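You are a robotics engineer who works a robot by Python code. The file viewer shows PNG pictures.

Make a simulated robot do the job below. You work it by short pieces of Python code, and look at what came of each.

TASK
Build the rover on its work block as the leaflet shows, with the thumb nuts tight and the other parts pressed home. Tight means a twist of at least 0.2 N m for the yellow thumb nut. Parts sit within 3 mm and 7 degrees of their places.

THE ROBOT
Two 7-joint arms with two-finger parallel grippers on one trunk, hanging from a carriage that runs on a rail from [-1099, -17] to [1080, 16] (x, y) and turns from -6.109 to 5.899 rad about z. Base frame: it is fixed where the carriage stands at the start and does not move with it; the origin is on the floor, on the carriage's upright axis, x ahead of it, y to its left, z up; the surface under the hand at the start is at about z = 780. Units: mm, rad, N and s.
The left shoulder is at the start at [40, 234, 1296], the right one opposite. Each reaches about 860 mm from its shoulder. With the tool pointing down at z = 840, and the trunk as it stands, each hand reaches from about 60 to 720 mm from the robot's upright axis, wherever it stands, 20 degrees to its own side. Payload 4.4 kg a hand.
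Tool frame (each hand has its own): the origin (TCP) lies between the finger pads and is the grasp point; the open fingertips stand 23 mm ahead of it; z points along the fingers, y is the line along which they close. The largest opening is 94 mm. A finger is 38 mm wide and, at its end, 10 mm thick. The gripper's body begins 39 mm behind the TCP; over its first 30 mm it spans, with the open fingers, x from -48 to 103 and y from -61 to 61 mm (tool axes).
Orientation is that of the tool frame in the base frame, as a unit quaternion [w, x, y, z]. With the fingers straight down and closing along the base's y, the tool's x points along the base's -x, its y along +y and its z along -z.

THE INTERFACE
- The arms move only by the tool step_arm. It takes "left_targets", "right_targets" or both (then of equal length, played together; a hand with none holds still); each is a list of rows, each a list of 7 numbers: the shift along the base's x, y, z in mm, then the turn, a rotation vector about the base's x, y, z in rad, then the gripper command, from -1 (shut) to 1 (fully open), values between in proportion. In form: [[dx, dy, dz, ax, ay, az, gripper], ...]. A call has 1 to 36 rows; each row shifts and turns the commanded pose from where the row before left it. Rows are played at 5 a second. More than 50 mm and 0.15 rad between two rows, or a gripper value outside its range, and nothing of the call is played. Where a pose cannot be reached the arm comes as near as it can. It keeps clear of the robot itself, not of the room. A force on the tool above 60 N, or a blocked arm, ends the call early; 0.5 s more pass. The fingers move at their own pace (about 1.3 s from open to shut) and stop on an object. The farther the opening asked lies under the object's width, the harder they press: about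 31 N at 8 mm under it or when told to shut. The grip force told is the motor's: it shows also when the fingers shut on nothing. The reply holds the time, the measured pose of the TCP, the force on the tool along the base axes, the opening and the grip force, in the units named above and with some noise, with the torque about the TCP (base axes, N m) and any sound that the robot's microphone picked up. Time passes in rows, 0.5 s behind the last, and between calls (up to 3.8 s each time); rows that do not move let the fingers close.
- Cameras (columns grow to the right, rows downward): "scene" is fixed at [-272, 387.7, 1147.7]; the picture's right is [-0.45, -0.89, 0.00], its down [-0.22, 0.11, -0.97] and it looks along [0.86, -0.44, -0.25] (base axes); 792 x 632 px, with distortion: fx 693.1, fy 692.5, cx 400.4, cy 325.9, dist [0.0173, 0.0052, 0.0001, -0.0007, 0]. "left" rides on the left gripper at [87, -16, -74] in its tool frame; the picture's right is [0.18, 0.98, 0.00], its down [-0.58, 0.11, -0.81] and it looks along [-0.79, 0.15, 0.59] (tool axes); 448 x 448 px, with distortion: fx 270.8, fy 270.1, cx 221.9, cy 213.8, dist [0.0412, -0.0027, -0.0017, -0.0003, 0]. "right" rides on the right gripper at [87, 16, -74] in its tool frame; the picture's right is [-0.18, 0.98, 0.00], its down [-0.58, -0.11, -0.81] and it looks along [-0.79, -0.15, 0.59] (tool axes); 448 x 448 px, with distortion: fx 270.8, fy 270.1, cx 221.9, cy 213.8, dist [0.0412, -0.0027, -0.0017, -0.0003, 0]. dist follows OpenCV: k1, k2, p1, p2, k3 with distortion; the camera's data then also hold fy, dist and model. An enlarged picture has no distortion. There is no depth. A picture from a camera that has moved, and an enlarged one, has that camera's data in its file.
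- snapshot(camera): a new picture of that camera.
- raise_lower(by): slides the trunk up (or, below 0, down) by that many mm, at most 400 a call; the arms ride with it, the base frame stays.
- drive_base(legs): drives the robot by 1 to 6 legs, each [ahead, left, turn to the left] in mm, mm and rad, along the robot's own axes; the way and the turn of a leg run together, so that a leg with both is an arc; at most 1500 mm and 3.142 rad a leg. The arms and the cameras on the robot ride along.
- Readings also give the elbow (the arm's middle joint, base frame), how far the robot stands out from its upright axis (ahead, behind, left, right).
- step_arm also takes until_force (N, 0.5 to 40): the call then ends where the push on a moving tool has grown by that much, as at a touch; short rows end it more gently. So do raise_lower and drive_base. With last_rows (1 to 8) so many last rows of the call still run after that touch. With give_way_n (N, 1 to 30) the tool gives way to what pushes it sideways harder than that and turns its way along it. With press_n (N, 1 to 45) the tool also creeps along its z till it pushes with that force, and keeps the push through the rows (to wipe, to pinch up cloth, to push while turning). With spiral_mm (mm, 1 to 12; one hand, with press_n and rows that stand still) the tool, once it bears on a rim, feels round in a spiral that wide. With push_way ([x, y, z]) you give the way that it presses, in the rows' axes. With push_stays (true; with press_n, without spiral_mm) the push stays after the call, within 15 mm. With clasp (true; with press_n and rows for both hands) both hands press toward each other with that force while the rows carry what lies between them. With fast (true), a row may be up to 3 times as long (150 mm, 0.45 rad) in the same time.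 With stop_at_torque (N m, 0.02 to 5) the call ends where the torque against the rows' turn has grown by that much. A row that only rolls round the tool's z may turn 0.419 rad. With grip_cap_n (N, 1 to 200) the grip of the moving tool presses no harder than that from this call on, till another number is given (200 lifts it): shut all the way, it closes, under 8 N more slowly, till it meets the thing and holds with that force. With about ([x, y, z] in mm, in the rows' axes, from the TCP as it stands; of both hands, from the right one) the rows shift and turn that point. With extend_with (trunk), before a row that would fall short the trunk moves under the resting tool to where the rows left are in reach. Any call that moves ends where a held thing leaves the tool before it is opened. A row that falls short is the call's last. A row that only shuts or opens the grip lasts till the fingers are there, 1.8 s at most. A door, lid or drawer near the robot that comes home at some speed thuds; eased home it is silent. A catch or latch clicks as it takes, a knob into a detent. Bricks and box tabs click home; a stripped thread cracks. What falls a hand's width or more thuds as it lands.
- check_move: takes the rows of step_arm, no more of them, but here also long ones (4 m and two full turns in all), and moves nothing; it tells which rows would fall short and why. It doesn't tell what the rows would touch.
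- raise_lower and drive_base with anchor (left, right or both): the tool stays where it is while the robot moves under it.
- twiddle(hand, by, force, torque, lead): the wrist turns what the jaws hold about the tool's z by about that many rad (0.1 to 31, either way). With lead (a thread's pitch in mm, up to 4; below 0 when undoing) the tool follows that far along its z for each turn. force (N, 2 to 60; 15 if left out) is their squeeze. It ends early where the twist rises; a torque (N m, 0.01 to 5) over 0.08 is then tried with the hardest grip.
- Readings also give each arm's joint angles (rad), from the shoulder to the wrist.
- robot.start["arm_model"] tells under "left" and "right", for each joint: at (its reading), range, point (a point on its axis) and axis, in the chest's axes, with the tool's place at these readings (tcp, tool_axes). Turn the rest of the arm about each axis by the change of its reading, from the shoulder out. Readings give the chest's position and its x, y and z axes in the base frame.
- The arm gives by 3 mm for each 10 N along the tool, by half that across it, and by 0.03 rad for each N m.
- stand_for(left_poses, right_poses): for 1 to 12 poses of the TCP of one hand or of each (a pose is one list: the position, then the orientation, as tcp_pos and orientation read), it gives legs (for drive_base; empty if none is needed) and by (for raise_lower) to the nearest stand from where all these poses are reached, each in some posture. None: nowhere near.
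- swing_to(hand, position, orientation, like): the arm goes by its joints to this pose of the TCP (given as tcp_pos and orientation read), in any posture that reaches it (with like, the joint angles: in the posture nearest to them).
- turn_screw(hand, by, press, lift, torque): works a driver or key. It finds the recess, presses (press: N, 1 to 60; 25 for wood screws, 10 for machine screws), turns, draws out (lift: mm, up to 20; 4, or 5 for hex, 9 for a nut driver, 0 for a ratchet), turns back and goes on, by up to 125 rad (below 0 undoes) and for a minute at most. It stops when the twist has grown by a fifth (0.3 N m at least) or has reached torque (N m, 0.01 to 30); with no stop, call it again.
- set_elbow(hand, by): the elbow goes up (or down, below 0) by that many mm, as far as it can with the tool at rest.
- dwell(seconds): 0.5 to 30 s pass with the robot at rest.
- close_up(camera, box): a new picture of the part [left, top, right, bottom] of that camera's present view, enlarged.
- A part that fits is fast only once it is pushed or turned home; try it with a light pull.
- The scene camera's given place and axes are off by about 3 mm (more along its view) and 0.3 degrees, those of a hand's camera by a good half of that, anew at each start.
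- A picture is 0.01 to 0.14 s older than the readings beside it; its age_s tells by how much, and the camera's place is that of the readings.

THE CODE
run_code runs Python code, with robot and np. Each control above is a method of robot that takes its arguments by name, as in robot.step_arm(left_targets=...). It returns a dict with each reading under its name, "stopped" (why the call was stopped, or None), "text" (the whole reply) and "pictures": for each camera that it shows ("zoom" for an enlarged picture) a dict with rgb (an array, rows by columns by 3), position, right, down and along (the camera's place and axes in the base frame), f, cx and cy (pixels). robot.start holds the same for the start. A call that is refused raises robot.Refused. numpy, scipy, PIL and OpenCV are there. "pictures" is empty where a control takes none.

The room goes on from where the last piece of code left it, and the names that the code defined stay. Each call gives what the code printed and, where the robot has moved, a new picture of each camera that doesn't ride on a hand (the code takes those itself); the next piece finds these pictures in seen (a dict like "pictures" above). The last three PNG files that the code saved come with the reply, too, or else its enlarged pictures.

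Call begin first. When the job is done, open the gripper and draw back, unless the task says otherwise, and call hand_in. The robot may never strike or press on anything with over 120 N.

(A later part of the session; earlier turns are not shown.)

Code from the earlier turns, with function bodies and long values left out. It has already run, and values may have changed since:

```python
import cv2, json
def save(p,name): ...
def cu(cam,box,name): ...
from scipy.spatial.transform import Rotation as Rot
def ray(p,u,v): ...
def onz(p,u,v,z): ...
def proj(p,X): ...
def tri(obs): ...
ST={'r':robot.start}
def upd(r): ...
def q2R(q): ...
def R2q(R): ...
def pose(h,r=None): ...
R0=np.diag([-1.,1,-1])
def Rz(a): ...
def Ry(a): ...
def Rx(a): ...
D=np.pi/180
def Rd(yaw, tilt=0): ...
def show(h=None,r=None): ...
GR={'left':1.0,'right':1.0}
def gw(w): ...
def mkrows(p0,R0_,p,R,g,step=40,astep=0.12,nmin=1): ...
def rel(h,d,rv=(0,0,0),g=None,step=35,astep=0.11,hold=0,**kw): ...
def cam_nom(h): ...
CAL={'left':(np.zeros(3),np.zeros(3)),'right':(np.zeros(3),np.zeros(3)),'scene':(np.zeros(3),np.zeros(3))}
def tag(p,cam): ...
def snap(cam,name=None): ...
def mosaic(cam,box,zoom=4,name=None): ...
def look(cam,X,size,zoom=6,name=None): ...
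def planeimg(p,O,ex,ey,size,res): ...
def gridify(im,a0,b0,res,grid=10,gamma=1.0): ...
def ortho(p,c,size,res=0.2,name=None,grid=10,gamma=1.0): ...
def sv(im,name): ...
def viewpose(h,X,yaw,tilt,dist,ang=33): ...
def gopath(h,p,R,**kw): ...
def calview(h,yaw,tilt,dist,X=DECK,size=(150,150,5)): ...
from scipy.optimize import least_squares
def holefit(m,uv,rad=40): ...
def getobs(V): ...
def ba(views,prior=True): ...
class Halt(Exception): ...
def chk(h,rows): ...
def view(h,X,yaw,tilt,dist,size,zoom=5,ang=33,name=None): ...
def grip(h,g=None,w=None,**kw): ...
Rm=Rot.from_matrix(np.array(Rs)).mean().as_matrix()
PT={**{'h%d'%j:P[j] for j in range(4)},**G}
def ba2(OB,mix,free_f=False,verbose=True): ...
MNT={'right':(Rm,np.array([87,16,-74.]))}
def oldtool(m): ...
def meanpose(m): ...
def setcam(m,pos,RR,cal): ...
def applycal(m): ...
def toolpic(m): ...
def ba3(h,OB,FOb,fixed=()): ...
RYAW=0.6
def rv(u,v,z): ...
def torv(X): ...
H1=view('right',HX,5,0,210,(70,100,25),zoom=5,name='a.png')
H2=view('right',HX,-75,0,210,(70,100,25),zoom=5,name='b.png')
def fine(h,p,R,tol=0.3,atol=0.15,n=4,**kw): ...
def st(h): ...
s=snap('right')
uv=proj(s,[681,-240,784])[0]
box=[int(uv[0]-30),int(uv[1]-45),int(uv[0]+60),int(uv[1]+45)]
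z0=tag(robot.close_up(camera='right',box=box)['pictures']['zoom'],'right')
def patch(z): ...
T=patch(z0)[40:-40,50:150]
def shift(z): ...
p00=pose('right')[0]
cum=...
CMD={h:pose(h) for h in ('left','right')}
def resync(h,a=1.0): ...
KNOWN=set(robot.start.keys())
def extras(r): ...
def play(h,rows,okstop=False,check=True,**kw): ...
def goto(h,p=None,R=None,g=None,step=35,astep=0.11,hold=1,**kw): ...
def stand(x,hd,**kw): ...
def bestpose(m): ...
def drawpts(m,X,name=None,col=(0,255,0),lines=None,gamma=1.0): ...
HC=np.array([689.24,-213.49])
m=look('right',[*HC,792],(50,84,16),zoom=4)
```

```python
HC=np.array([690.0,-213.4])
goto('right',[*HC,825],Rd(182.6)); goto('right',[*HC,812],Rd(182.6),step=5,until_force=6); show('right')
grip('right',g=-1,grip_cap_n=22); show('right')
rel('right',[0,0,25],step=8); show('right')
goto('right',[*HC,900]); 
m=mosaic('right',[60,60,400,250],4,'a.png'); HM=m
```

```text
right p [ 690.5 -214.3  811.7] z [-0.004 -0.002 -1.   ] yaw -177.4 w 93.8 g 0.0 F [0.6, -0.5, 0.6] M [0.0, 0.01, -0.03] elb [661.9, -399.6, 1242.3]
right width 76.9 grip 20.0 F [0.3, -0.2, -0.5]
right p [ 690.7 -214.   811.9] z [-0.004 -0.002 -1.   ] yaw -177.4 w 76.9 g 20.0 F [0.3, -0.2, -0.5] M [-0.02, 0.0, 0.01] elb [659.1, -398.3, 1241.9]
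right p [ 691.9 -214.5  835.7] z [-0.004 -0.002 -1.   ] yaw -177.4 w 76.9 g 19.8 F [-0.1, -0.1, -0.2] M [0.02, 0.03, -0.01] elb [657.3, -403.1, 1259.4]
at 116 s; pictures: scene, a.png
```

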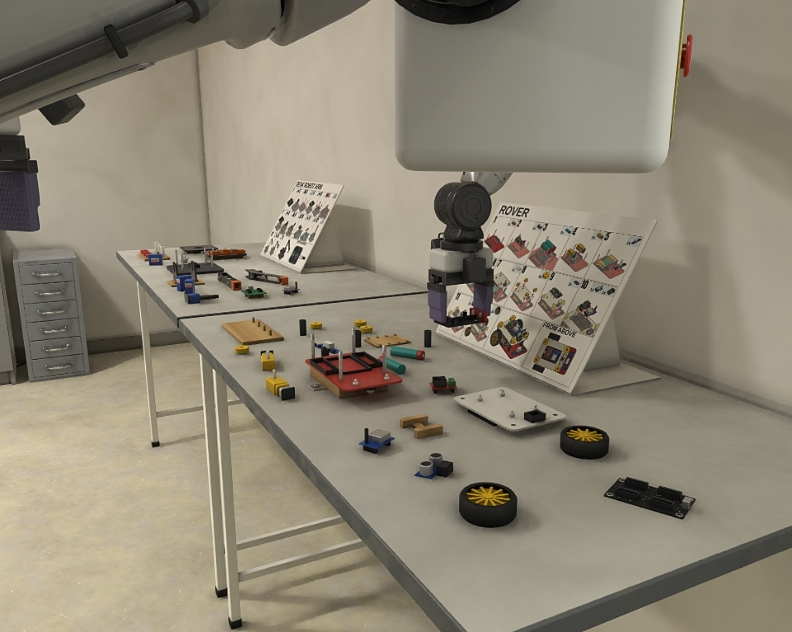

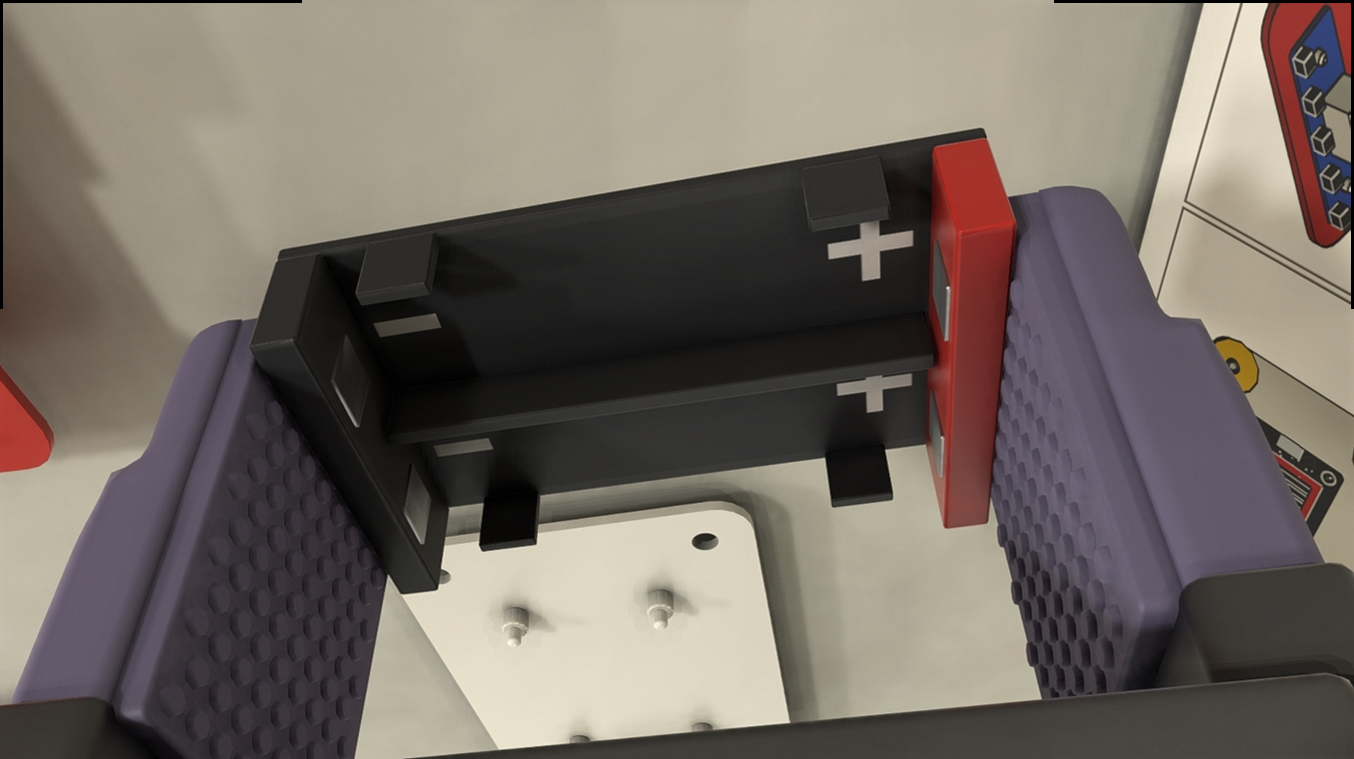

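```python
def onplane(p,u,v,n,d):
    o,r_=ray(p,u,v); n=np.array(n,float); return o+r_*(d-o@n)/(r_@n)
t=toolpic(HM)
for uv in [(251,349),(402,593),(279,251)]: print(onplane(t,*uv,[0,1,0],-38.45))
for uv in [(1016,229),(988,522),(985,129)]: print(onplane(t,*uv,[0,1,0],38.45))
def pnp(m,X,uv,prior=(1.0,0.003)):
    "refine the camera pose of m from known points; returns the tool pose that it implies"
    pos,RR=meanpose(m); pt,Rt=bestpose(m); X=np.array(X,float); uv=np.array(uv,float)
    def cam(x):
        dR=Rot.from_rotvec(x[3:]).as_matrix(); return setcam(dict(f=m['f'],cx=m['cx'],cy=m['cy']),pt+dR@(pos-pt)+x[:3],dR@RR,CAL[m['cam']])
    def res(x):
        c=cam(x); e=(proj(c,X)-uv)*(np.linalg.norm(X-c['position'],axis=1)/c['f'])[:,None]
        return np.r_[e.ravel()/0.15,x[:3]/prior[0],x[3:]/prior[1]]
    s=least_squares(res,np.zeros(6),x_scale=[1,1,1,.003,.003,.003]); x=s.x
    m.update(cam(x)); print('pnp shift',x[:3].round(2),np.degrees(x[3:]).round(2),'res',(res(x)[:-6]*.15).round(2))
    return pt+x[:3],Rot.from_rotvec(x[3:]).as_matrix()@Rt
goto('right',[720,-100,915],Rd(135)); goto('right',rv(3,0,905),Rd(90.6)); goto('right',rv(3,0,856),Rd(90.6),step=15); show('right')
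m=mosaic('right',[20,0,430,250],4,'a.png')
```

```text
[ 20.357 -38.45   15.05 ]
[-22.527 -38.45   15.335]
[ 21.003 -38.45   30.951]
[20.541 38.45  14.484]
[-21.878  38.45   14.933]
[21.244 38.45  30.434]
right p [727.5 -22.7 855.1] z [-0.004 -0.001 -1.   ] yaw 90.6 w 76.9 g 19.8 F [0.1, -0.9, 1.0] M [0.02, 0.02, 0.0] elb [690.4, -319.5, 1144.9]
at 122 s; pictures: scene, a.png
```

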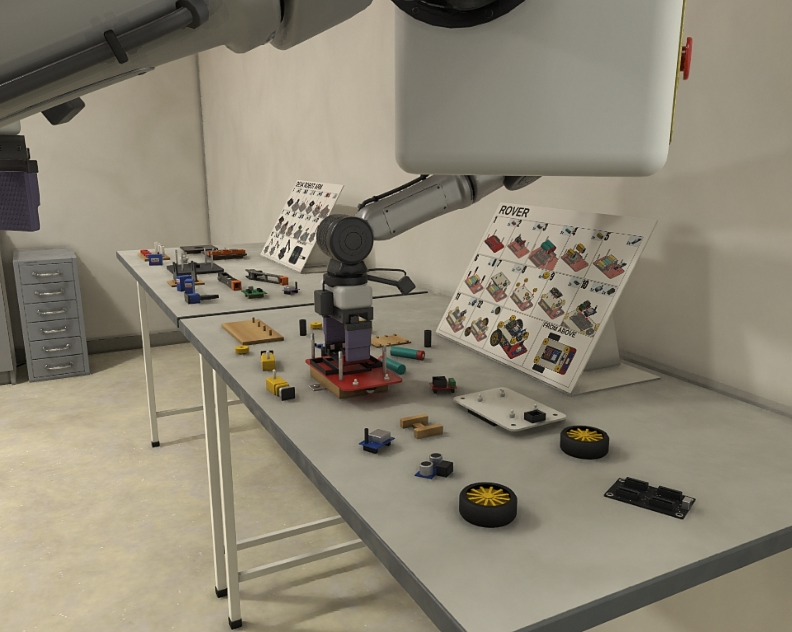

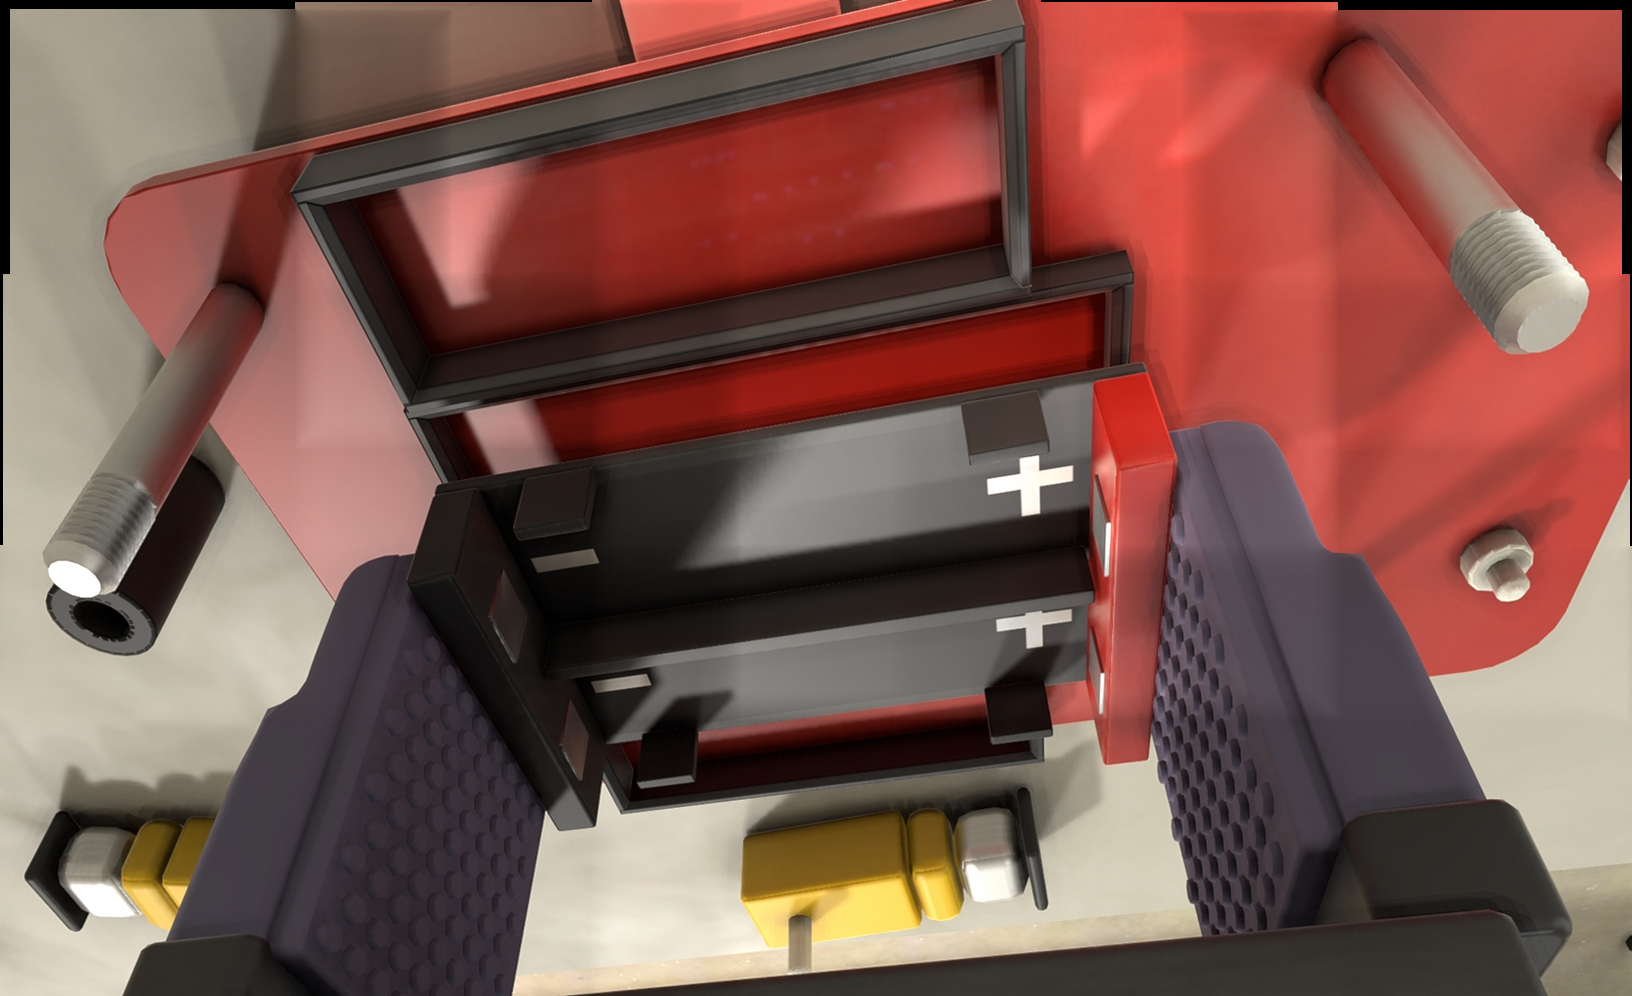

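```python
ZP=855.8
RM={'pF-':rv(-58.35,-36.55,ZP),'pF+':rv(-58.35,36.55,ZP),'pR-':rv(58.35,-36.55,ZP),'pR+':rv(58.35,36.55,ZP),'peg-':rv(-88,-25.7,817.8),'peg+':rv(-88,25.7,817.8),
'midF-':rv(-37.8,-24,815),'midF+':rv(-37.8,24,815),'midR-':rv(43.8,-24,815),'midR+':rv(43.8,24,815),
'mF--':rv(-27,-48.7,818),'mF-+':rv(-27,-25.2,818),'mR--':rv(42,-48.7,818),'mR-+':rv(42,-25.2,818),'mF++':rv(-27,48.7,818),'mF+-':rv(-27,25.2,818),'mR++':rv(42,48.7,818),'mR+-':rv(42,25.2,818)}
def pnpk(m,d,**kw):
    p,R=pnp(m,[RM[k] for k in d],list(d.values()),**kw)
    print('tool in rover',torv(p).round(2),'rot',np.degrees(Rot.from_matrix(R@R0.T@Rz(-RYAW*D)).as_euler('ZYX')).round(2),'cmd',torv(CMD[m['cam']][0]).round(2)); return p,R
p,R=pnpk(m,{'pF-':(1548,320),'pR-':(76,578),'peg-':(1511,589),'mF--':(1026,38),'mR--':(291,191),'midF-':(1133,274),'midR-':(403,411),'mR++':(623,812),'mF++':(1044,761),'mF-+':(1030,291)})
print('holder bottom centre',torv(p+R@np.array([-.6,0,31.])))
for uv in [(315,152),(1125,251),(1003,243),(428,355)]:
    print([torv(onz(m,*uv,z)).round(1) for z in (807,808,809,810)])
```

```text
pnp shift [-7.91 -5.24  0.95] [-0.83 -5.56  4.84] res [ -7.66  14.82  -2.95  -5.43  17.73 -33.11  -0.02   9.51   2.53  -1.18  -2.23  11.01   0.03  -1.72  -7.8   -0.88  -8.45   8.08  -1.94   9.78]
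tool in rover [ -6.31  -3.14 855.44] rot [94.79  1.13 -5.31] cmd [  2.78   0.46 855.73]
holder bottom centre [ -3.455  -2.937 824.566]
[array([ 46.5, -47.4, 807. ]), array([ 46. , -47.8, 808. ]), array([ 45.4, -48.1, 809. ]), array([ 44.9, -48.5, 810. ])]
[array([-38.5, -32.1, 807. ]), array([-38.3, -32.6, 808. ]), array([-38.2, -33. , 809. ]), array([-38.1, -33.5, 810. ])]
[array([-25.7, -33.7, 807. ]), array([-25.7, -34.2, 808. ]), array([-25.6, -34.6, 809. ]), array([-25.6, -35.1, 810. ])]
[array([ 42.9, -24.9, 807. ]), array([ 42.4, -25.4, 808. ]), array([ 41.8, -25.9, 809. ]), array([ 41.3, -26.4, 810. ])]
at 122 s; pictures: none, as the robot has not moved
```

```python
p,R=pnpk(m,{'pF-':(1548,320),'pR-':(76,578),'peg+':(1511,589),'mF--':(1026,38),'mR--':(291,191),'midF-':(1133,274),'midR-':(403,411),'mR++':(623,812),'mF++':(1044,761),'mF-+':(1030,291)})
print('holder bottom centre',torv(p+R@np.array([-.6,0,31.])))
for uv in [(315,152),(1125,251),(1003,243),(428,355)]:
    print([torv(onz(m,*uv,z)).round(1) for z in (807,808,809,810)])
```

```text
pnp shift [-0.34 -1.26  1.84] [ 0.07 -0.01 -0.03] res [ 0.03  0.37  0.11 -0.08  0.05 -0.14 -0.28 -1.09  0.19  0.19 -0.04 -0.05  0.31 -0.03 -0.35  0.26 -0.15  0.02  0.07  0.66]
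tool in rover [  1.29   0.76 856.32] rot [89.97  0.    0.19] cmd [  2.78   0.46 855.73]
holder bottom centre [  1.191   1.364 825.323]
[array([ 43.1, -48.2, 807. ]), array([ 42.7, -48.5, 808. ]), array([ 42.2, -48.8, 809. ]), array([ 41.7, -49.1, 810. ])]
[array([-38.5, -22.4, 807. ]), array([-38.3, -22.9, 808. ]), array([-38.1, -23.4, 809. ]), array([-37.9, -23.9, 810. ])]
[array([-25.4, -25.8, 807. ]), array([-25.3, -26.3, 808. ]), array([-25.2, -26.8, 809. ]), array([-25.1, -27.2, 810. ])]
[array([ 41.8, -25.9, 807. ]), array([ 41.3, -26.4, 808. ]), array([ 40.9, -26.9, 809. ]), array([ 40.4, -27.3, 810. ])]
at 122 s; pictures: none, as the robot has not moved
```

```python
def gray(im): return cv2.cvtColor(im,cv2.COLOR_RGB2GRAY).astype(np.float32)
def track(mref,m,X,half=3.5,search=3.5,res=0.1,thr=0.75):
    out={}
    for k,x in X.items():
        T=planeimg(mref,x,[1,0,0],[0,1,0],2*half,res).astype(np.float32); S=planeimg(m,x,[1,0,0],[0,1,0],2*(half+search),res).astype(np.float32)
        H,W=m['rgb'].shape[:2]; u,v=proj(m,x)[0]
        if not(15<u<W-15 and 15<v<H-15) or T.std()<2: continue
        c=cv2.matchTemplate(S,T,cv2.TM_CCOEFF_NORMED); i,j=np.unravel_index(c.argmax(),c.shape); n=(c.shape[0]-1)/2
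        if c.max()>thr and 0<i<2*n and 0<j<2*n: out[k]=tuple(proj(m,x+np.array([(j-n)*res,-(i-n)*res,0]))[0])
    return out
def relocate(h,mref,keys,box=[20,0,430,250],zoom=4,name=None):
    m=mosaic(h,box,zoom,name); d=track(mref,m,{k:RM[k] for k in keys}); print(list(d))
    p,R=pnpk(m,d); return m,p,R
def nudge(h,d,rvv=(0,0,0),**kw): return rel(h,Rz(RYAW*D)@np.array(d,float),rvv,hold=1,**kw)
mref=m; KEYS=['pF-','pR-','peg+','mF--','mR--','midF-','midR-','mR++','mF++','mF-+']
nudge('right',[1.8,-1.4,-7.5])
m,p,R=relocate('right',mref,KEYS,name='a.png'); print('holder bottom centre',torv(p+R@np.array([-.6,0,31.])))
```

```text
['pR-', 'peg+', 'mF--', 'mR--', 'midF-', 'midR-', 'mR++', 'mF++']
pnp shift [ 1.2   0.93 -0.51] [0.29 1.21 0.75] res [-0.39  0.06  0.71 -0.71 -2.22  3.21  0.02 -1.41  1.92 -0.76 -0.05 -0.68 -0.39  0.42  0.5  -0.17]
tool in rover [  4.63   0.54 847.45] rot [90.77 -0.2   1.35] cmd [  4.24  -0.87 848.25]
holder bottom centre [  3.893   1.248 816.463]
at 123 s; pictures: scene, a.png
```

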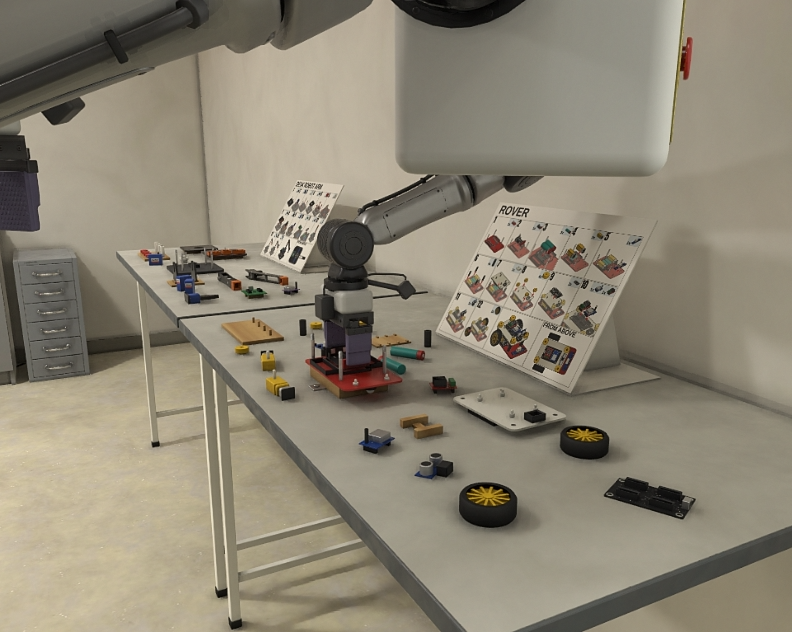

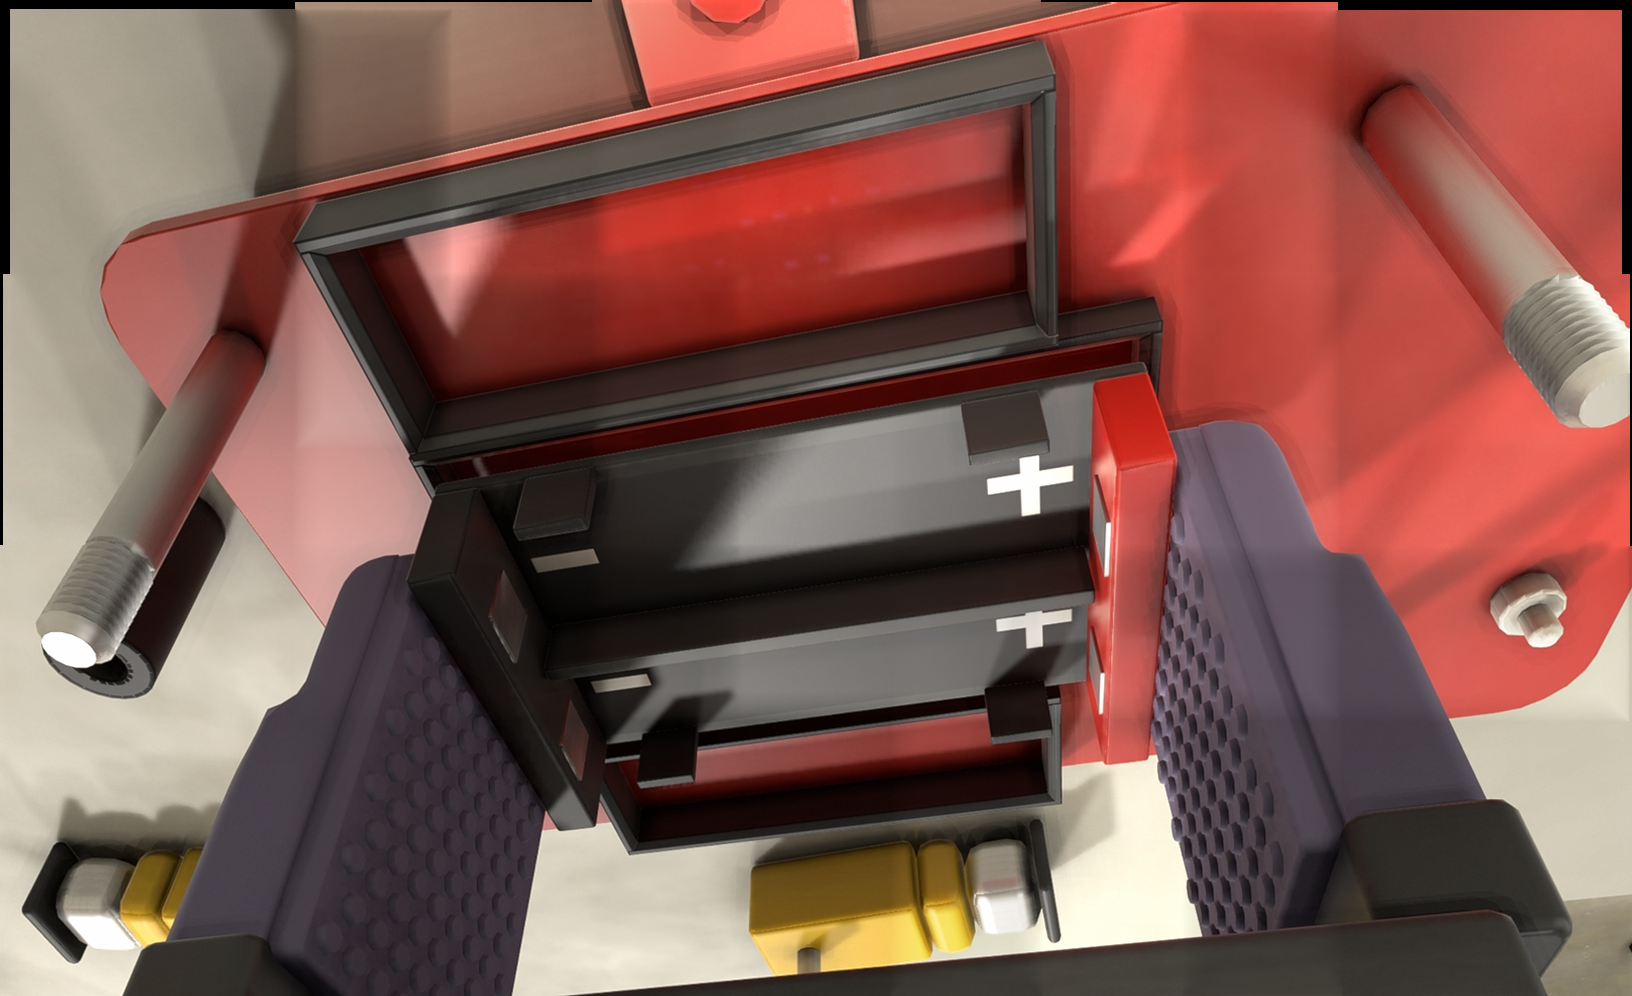

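```python
def pnp(m,X,uv,prior=(1.0,0.002)):
    pos,RR=meanpose(m); pt,Rt=bestpose(m); X=np.array(X,float); uv=np.array(uv,float); w=np.ones(len(X))
    def cam(x):
        dR=Rot.from_rotvec(x[3:]).as_matrix(); return setcam(dict(f=m['f'],cx=m['cx'],cy=m['cy']),pt+dR@(pos-pt)+x[:3],dR@RR,CAL[m['cam']])
    def err(x):
        c=cam(x); return (proj(c,X)-uv)*(np.linalg.norm(X-c['position'],axis=1)/c['f'])[:,None]
    def res(x): return np.r_[(err(x)*w[:,None]).ravel()/0.2,x[:3]/prior[0],x[3:]/prior[1]]
    x=np.zeros(6)
    for it in range(6):
        x=least_squares(res,x,x_scale=[1,1,1,.003,.003,.003]).x; e=np.linalg.norm(err(x),axis=1); w=1/np.sqrt(1+(e/0.35)**2)
    m.update(cam(x)); print('pnp shift',x[:3].round(2),np.degrees(x[3:]).round(2),'res',e.round(2))
    return pt+x[:3],Rot.from_rotvec(x[3:]).as_matrix()@Rt
p,R=pnpk(m,{'pF-':(1607,395),'pR-':(69,649),'peg+':(1546,632),'mF--':(1056,88),'mR--':(294,242),'midF-':(1163,323),'midR-':(411,462),'mR++':(632,852),'mF++':(1062,803)})
hb=torv(p+R@np.array([-.6,0,31.])); print('holder bottom centre',hb)
e=np.array([3,0,0])-hb*[1,1,0]
if np.abs(e).max()>0.4: nudge('right',e)
r=rel('right',[0,0,-11],step=1,until_force=6); show('right')
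```

```text
pnp shift [-0.49 -0.27  0.75] [ 0.05  0.03 -0.16] res [0.63 0.19 0.24 1.24 0.11 0.25 0.43 0.6  0.12]
tool in rover [  2.93  -0.64 848.72] rot [89.86  0.04  0.17] cmd [  4.24  -0.87 848.25]
holder bottom centre [  2.844  -0.062 817.716]
  >> ['heard: snap']
STOPPED: stopped in row 9 (right hand): the force on the tool changed by as much as was asked; the commanded pose now lies on the row's line, as far along as t
right p [729.9 -24.  841.2] z [-0.006 -0.    -1.   ] yaw 90.6 w 76.9 g 20.0 F [-0.4, 0.6, 0.6] M [0.04, 0.06, 0.02] elb [686.4, -317.3, 1140.6]
STOPPED: stopped in row 9 (right hand): the force on the tool changed by as much as was asked; the commanded pose now lies on the row's line, as far along as the tool got
at 125 s; pictures: scene
```

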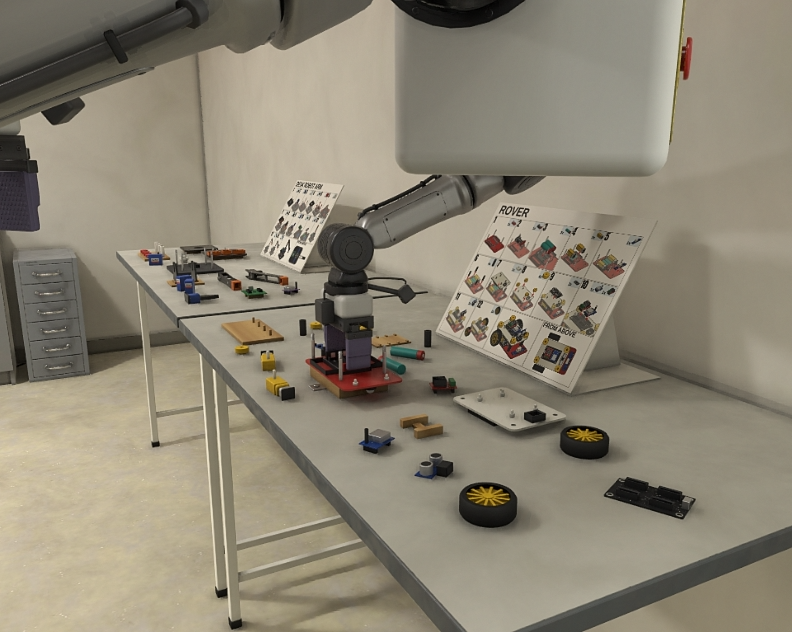

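```python
r=rel('right',[0,0,-5],step=0.7,until_force=12); show('right')
r=rel('right',[0,0,1.0],hold=2); show('right')
grip('right',w=88)
rel('right',[0,0,60],step=15); grip('right',g=1)
m=view('right',rv(3,0,815),90,10,230,(130,100,40),zoom=4,name='a.png')
```

```text
STOPPED: stopped in row 8 (right hand): the force on the tool changed by as much as was asked; the commanded pose now lies on the row's line, as far along as t
right p [728.7 -25.  840.1] z [-0.006 -0.    -1.   ] yaw 90.5 w 76.9 g 19.8 F [-0.3, -0.9, -0.3] M [0.04, 0.04, 0.01] elb [686.9, -321.0, 1140.5]
STOPPED: stopped in row 8 (right hand): the force on the tool changed by as much as was asked; the commanded pose now lies on the row's line, as far along as the tool got
right p [728.4 -26.3 840.7] z [ 0.001  0.001 -1.   ] yaw 90.5 w 76.9 g 20.1 F [0.3, 0.2, 0.1] M [0.11, 0.08, -0.01] elb [689.2, -317.3, 1142.8]
right width 88.0 grip 0.1 F [0.3, 0.1, 0.3]
right width 94.3 grip 0.0 F [0.2, 0.1, 0.0]
right p [728.  -38.6 937.7] z [ 0.003 -0.172 -0.985] yaw 90.1 w 94.3 g 0.0 F [1.0, 0.7, -0.8] M [0.03, 0.0, -0.01] elb [695.2, -325.8, 1184.4]
at 133 s; pictures: scene, a.png
```

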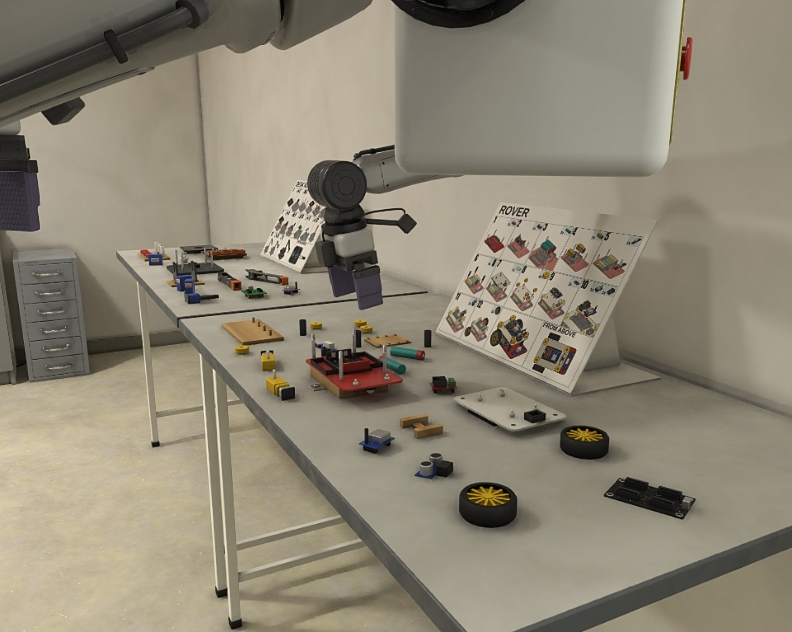

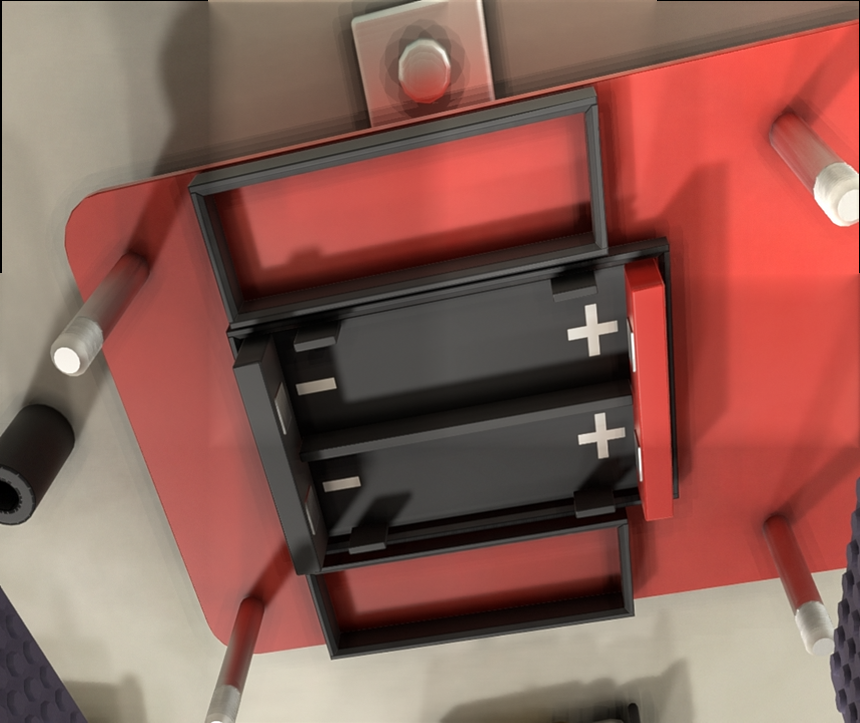

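```python
C1=view('right',[775,-145,789],100,15,230,(150,130,20),zoom=4,name='a.png')
ortho(C1,[775,-145,789.2],(170,140),0.18,'b.png');
```

```text
right p [ 776.6 -152.6  912.3] z [ 0.048 -0.257 -0.965] yaw 100.1 w 94.3 g 0.1 F [-0.5, -0.7, -0.7] M [0.0, 0.0, -0.01] elb [676.5, -380.0, 1236.7]
at 135 s; pictures: scene, a.png, b.png
```

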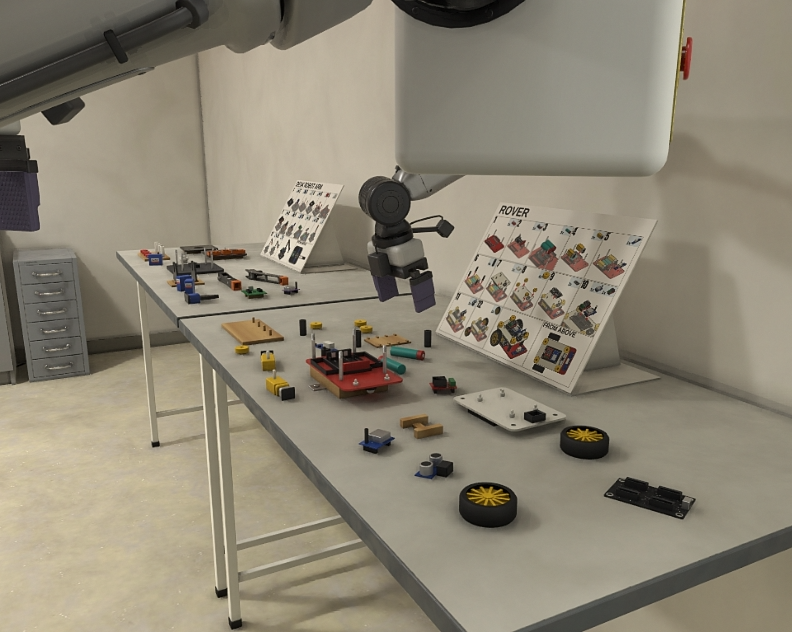

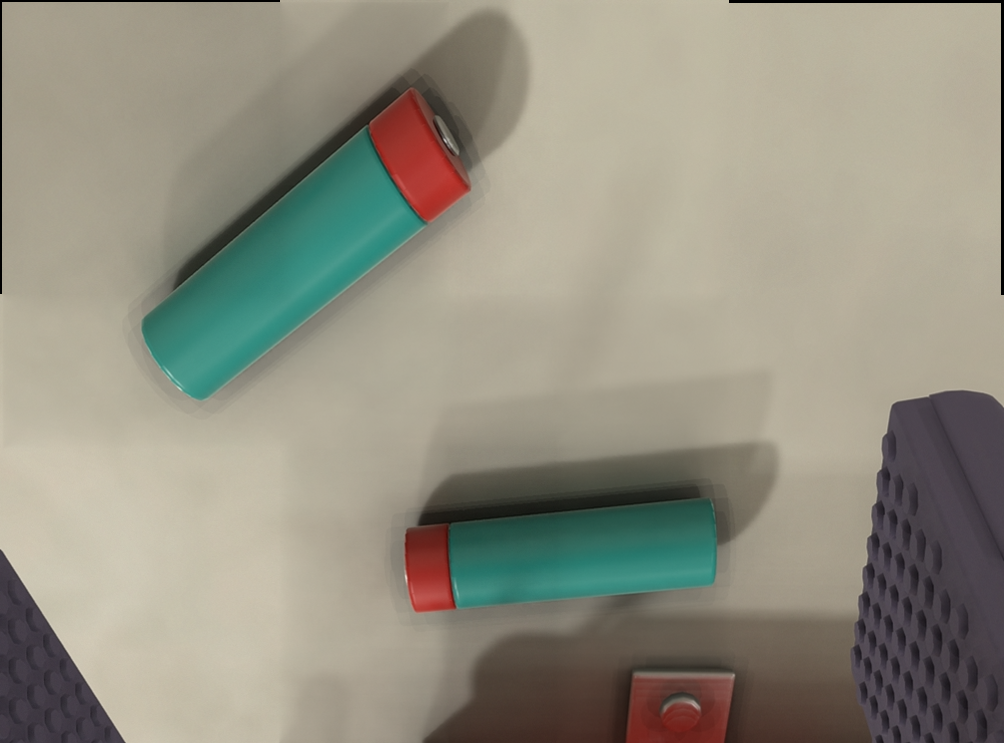

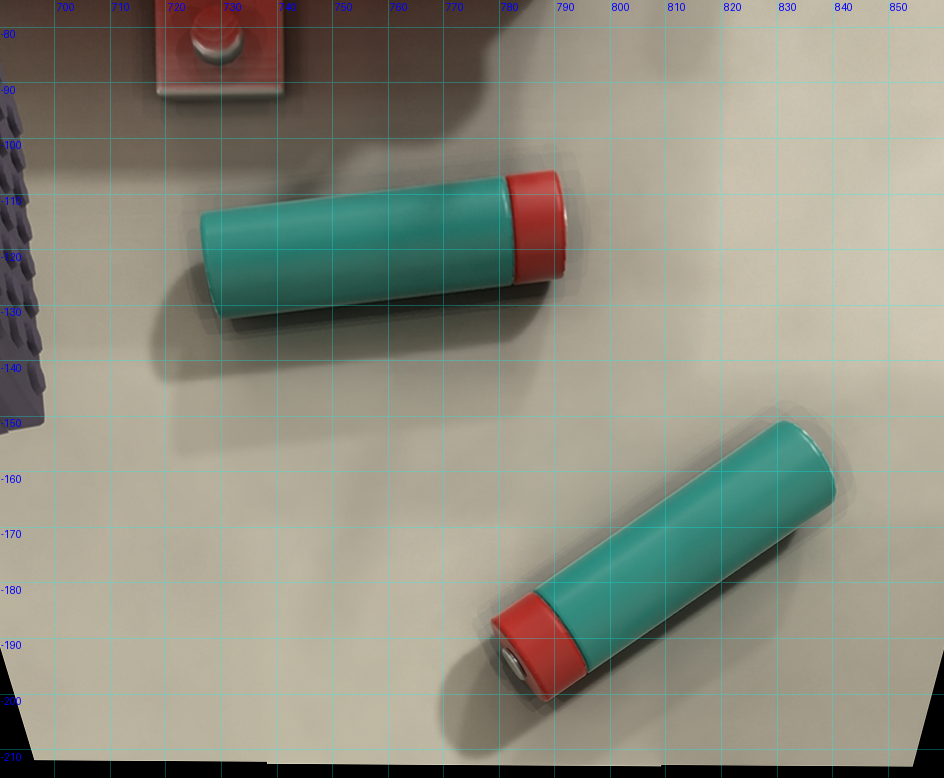

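```python
CA=np.array([759.5,-119.1]); CB=np.array([809.7,-176.2])
goto('right',[680,-60,960],Rd(90)); show()
stand(340,0.62); show()
goto('right',[800,-170,980],Rd(120)); show('right')
p,R=viewpose('left',rv(0,0,830),-90,0,290); print(p)
goto('left',[650,250,1050],Rd(-30)); goto('left',[725,120,1010],Rd(-90)); show('left')
LV=[look('left',rv(-10,0,830),(170,90,50),zoom=4,name='a.png')]
```

```text
left p [ 410.2  445.2 1100.7] z [-0.002 -0.001 -1.   ] yaw 42.7 w 93.9 g 0.1 F [-0.1, 0.7, -0.3] M [0.01, 0.02, 0.0] elb [125.3, 538.6, 1132.3]
right p [681.9 -59.6 962. ] z [ 0.003 -0.006 -1.   ] yaw 89.9 w 94.3 g 0.0 F [0.0, -0.3, 0.0] M [0.01, 0.01, 0.05] elb [681.5, -370.6, 1224.4]
stand [336.6, 4.6, 0.617] None
left p [ 597.3  416.4 1101.3] z [ 0.  0. -1.] yaw 35.4 w 93.9 g 0.0 F [-0.7, 0.3, 0.4] M [0.01, -0.02, 0.01] elb [327.5, 544.1, 1130.1]
right p [ 802.6 -118.2  962. ] z [-0.    -0.006 -1.   ] yaw 82.8 w 94.3 g 0.1 F [-0.2, -0.8, 0.1] M [0.04, 0.02, -0.01] elb [764.8, -425.1, 1222.4]
right p [ 800.  -170.1  979.8] z [ 0.004 -0.    -1.   ] yaw 120.0 w 94.3 g 0.2 F [0.5, -0.1, 0.3] M [0.01, 0.0, 0.0] elb [740.0, -459.2, 1283.3]
[725.25   46.695 999.214]
left p [ 725.2  121.2 1009.5] z [ 0.001  0.001 -1.   ] yaw -90.2 w 93.9 g 0.0 F [0.5, -0.1, 0.4] M [0.05, -0.01, -0.02] elb [544.3, 393.8, 1178.3]
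at 145 s; pictures: scene, a.png
```

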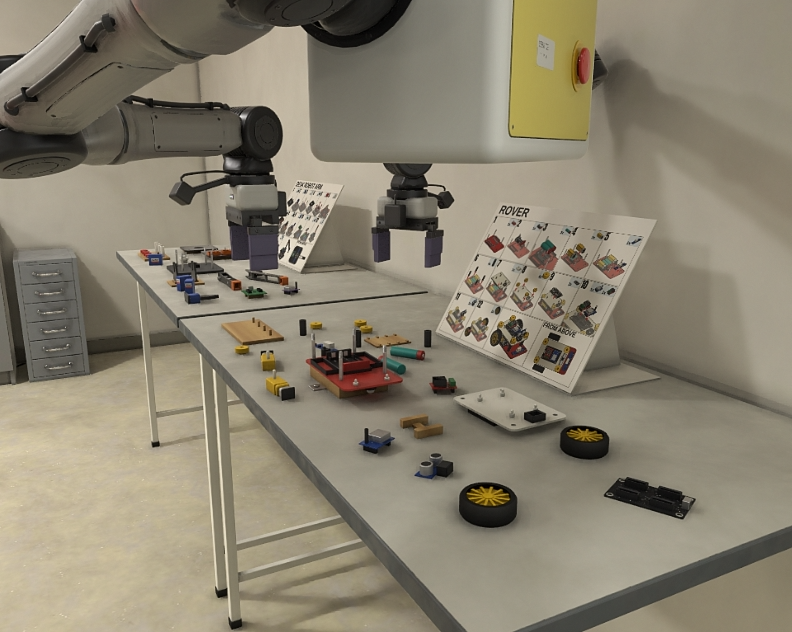

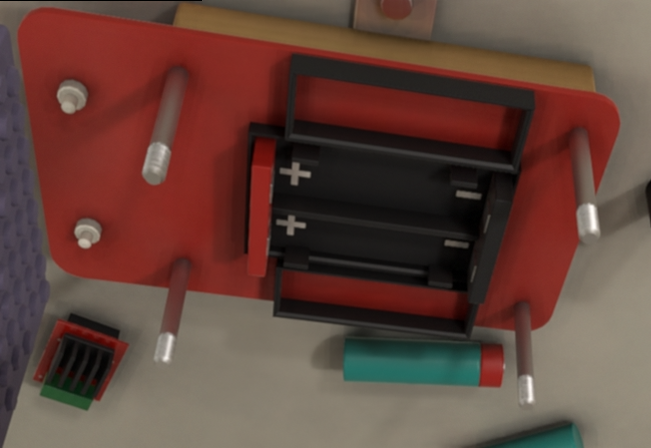

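```python
LV.append(view('left',rv(0,0,830),-90,5,230,(130,90,50),zoom=4,name='a.png'))
LV.append(view('left',rv(0,0,830),-10,0,250,(130,90,50),zoom=4,name='b.png'))
goto('left',[740,80,990],Rd(-90))
LV.append(view('left',rv(0,0,830),-150,0,250,(130,90,50),zoom=4,name='c.png'))
```

```text
left p [726.5   4.  951.3] z [-0.004  0.086 -0.996] yaw -89.9 w 93.9 g 0.0 F [0.0, -1.1, -0.5] M [0.02, 0.01, 0.0] elb [571.8, 275.9, 1147.9]
left p [674.7 -14.2 966.1] z [ 0.002 -0.    -1.   ] yaw -10.0 w 93.9 g 0.1 F [-0.7, -0.2, -0.3] M [-0.03, -0.01, -0.02] elb [536.6, 278.9, 1084.2]
left p [768.5  -0.7 968. ] z [-0.002 -0.001 -1.   ] yaw -149.9 w 93.9 g 0.0 F [-0.5, 0.1, 0.7] M [-0.02, -0.03, 0.0] elb [586.8, 268.7, 1177.3]
at 157 s; pictures: scene, a.png, b.png, c.png
```

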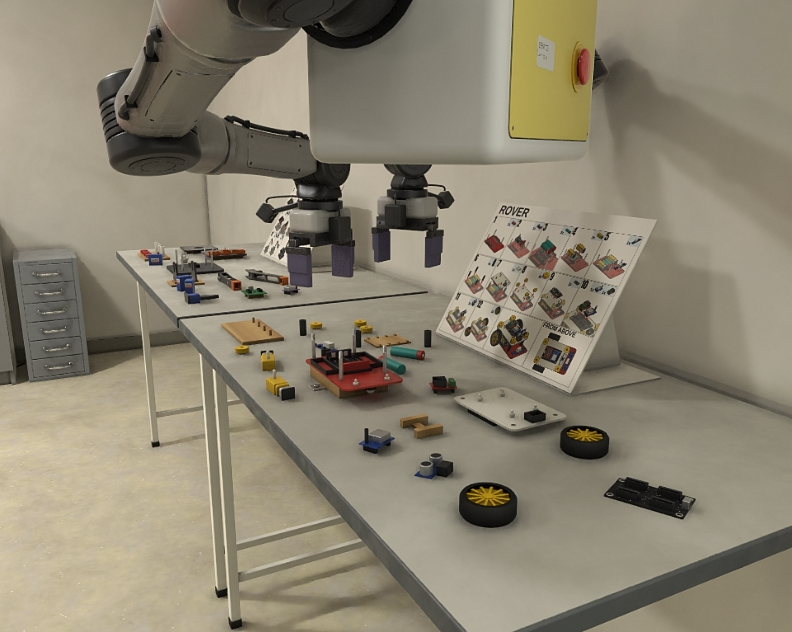

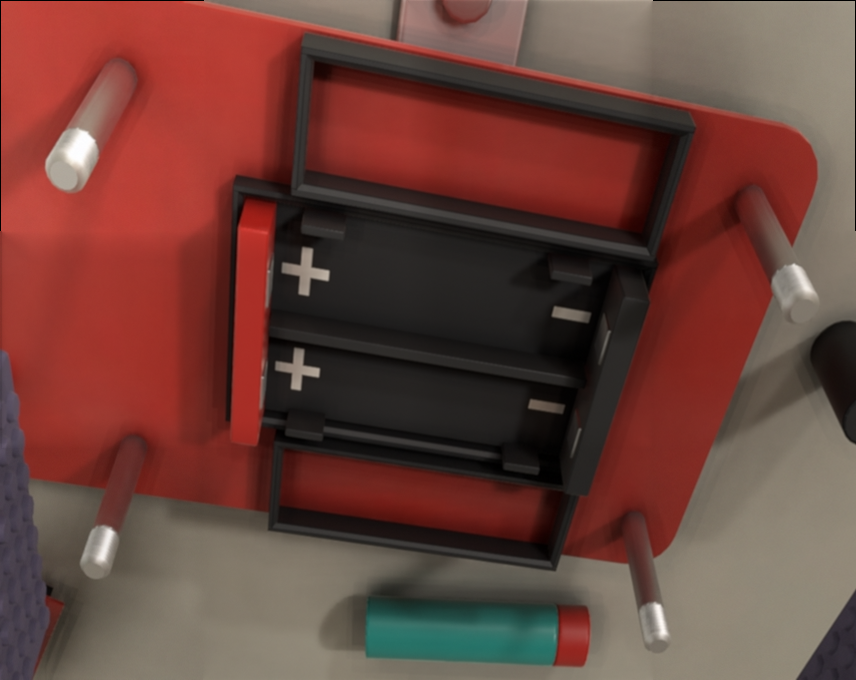

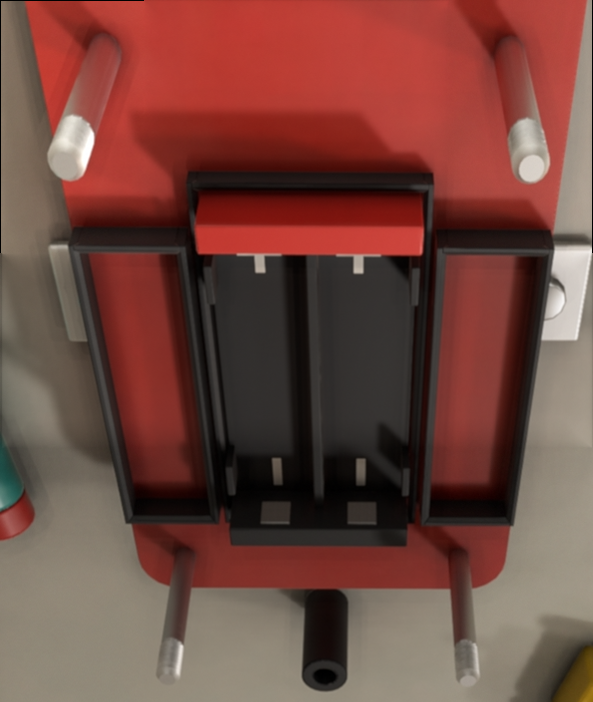

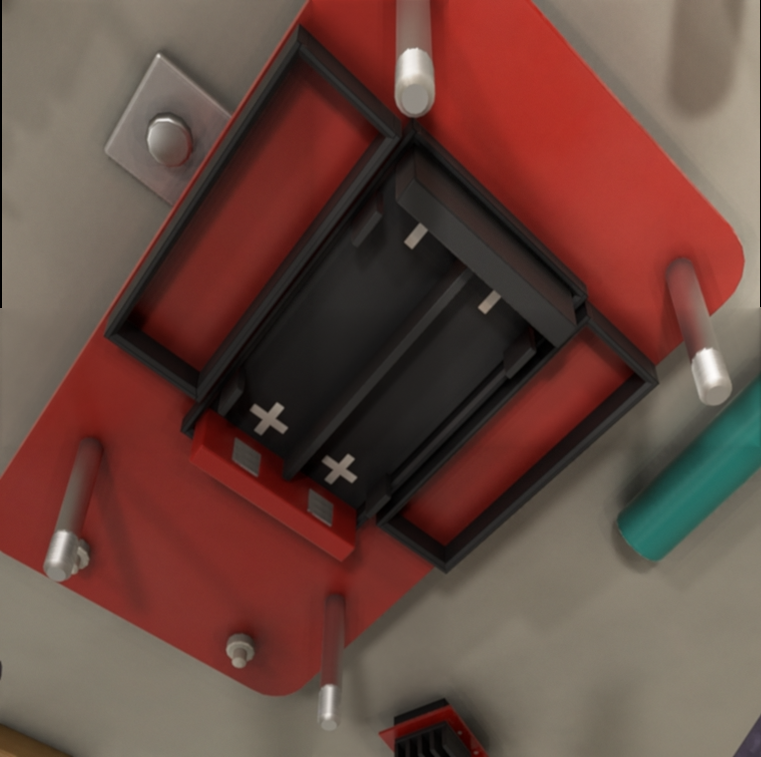

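```python
OL=[]
for m,d in zip(LV,[{'pF+':(153,176),'pF-':(163,357),'pR+':(590,236),'pR-':(527,402)},
 {'pF+':(65,176),'pF-':(95,568),'pR+':(802,311),'pR-':(657,643),'plus+':(305,271),'plus-':(298,369),'minus+':(571,315),'minus-':(546,406)},
 {'pF-':(65,165),'pF+':(531,168),'pR-':(168,675),'pR+':(468,678)},
 {'pR+':(414,101),'pR-':(716,395),'pF+':(57,572),'pF-':(328,723),'plus+':(269,418),'plus-':(339,468)}]):
    OL+=[(m,k,np.array(uv,float)) for k,uv in d.items() if not k.startswith('minus')]
PT.update(RM); PT['plus+']=rv(-23,10,812); PT['plus-']=rv(-23,-10,812)
goto('left',[725,200,980],Rd(-90))
FL=[]
for w in (94,60):
    r=grip('left',w=w); m=mosaic('left',[20,80,400,250],4); m['w']=r['left_width']; FL.append(m)
ims=[]
for m in FL:
    t=toolpic(m); row=[]
    for s in (-1,1):
        row.append(gridify(planeimg(t,[0,s*(m['w']/2+.38),0],[1,0,0],[0,0,-1],(56,60),0.12),0,0,0.12,10,0.6))
    ims.append(np.hstack(row))
sv(np.vstack(ims),'a.png'); grip('left',g=1);
```

```text
left width 93.9 grip 0.1 F [-0.4, 1.2, 0.5]
left width 60.0 grip 0.0 F [0.6, -0.6, -1.0]
left width 93.9 grip 0.0 F [-0.4, -0.5, -0.9]
at 163 s; pictures: scene, a.png
```

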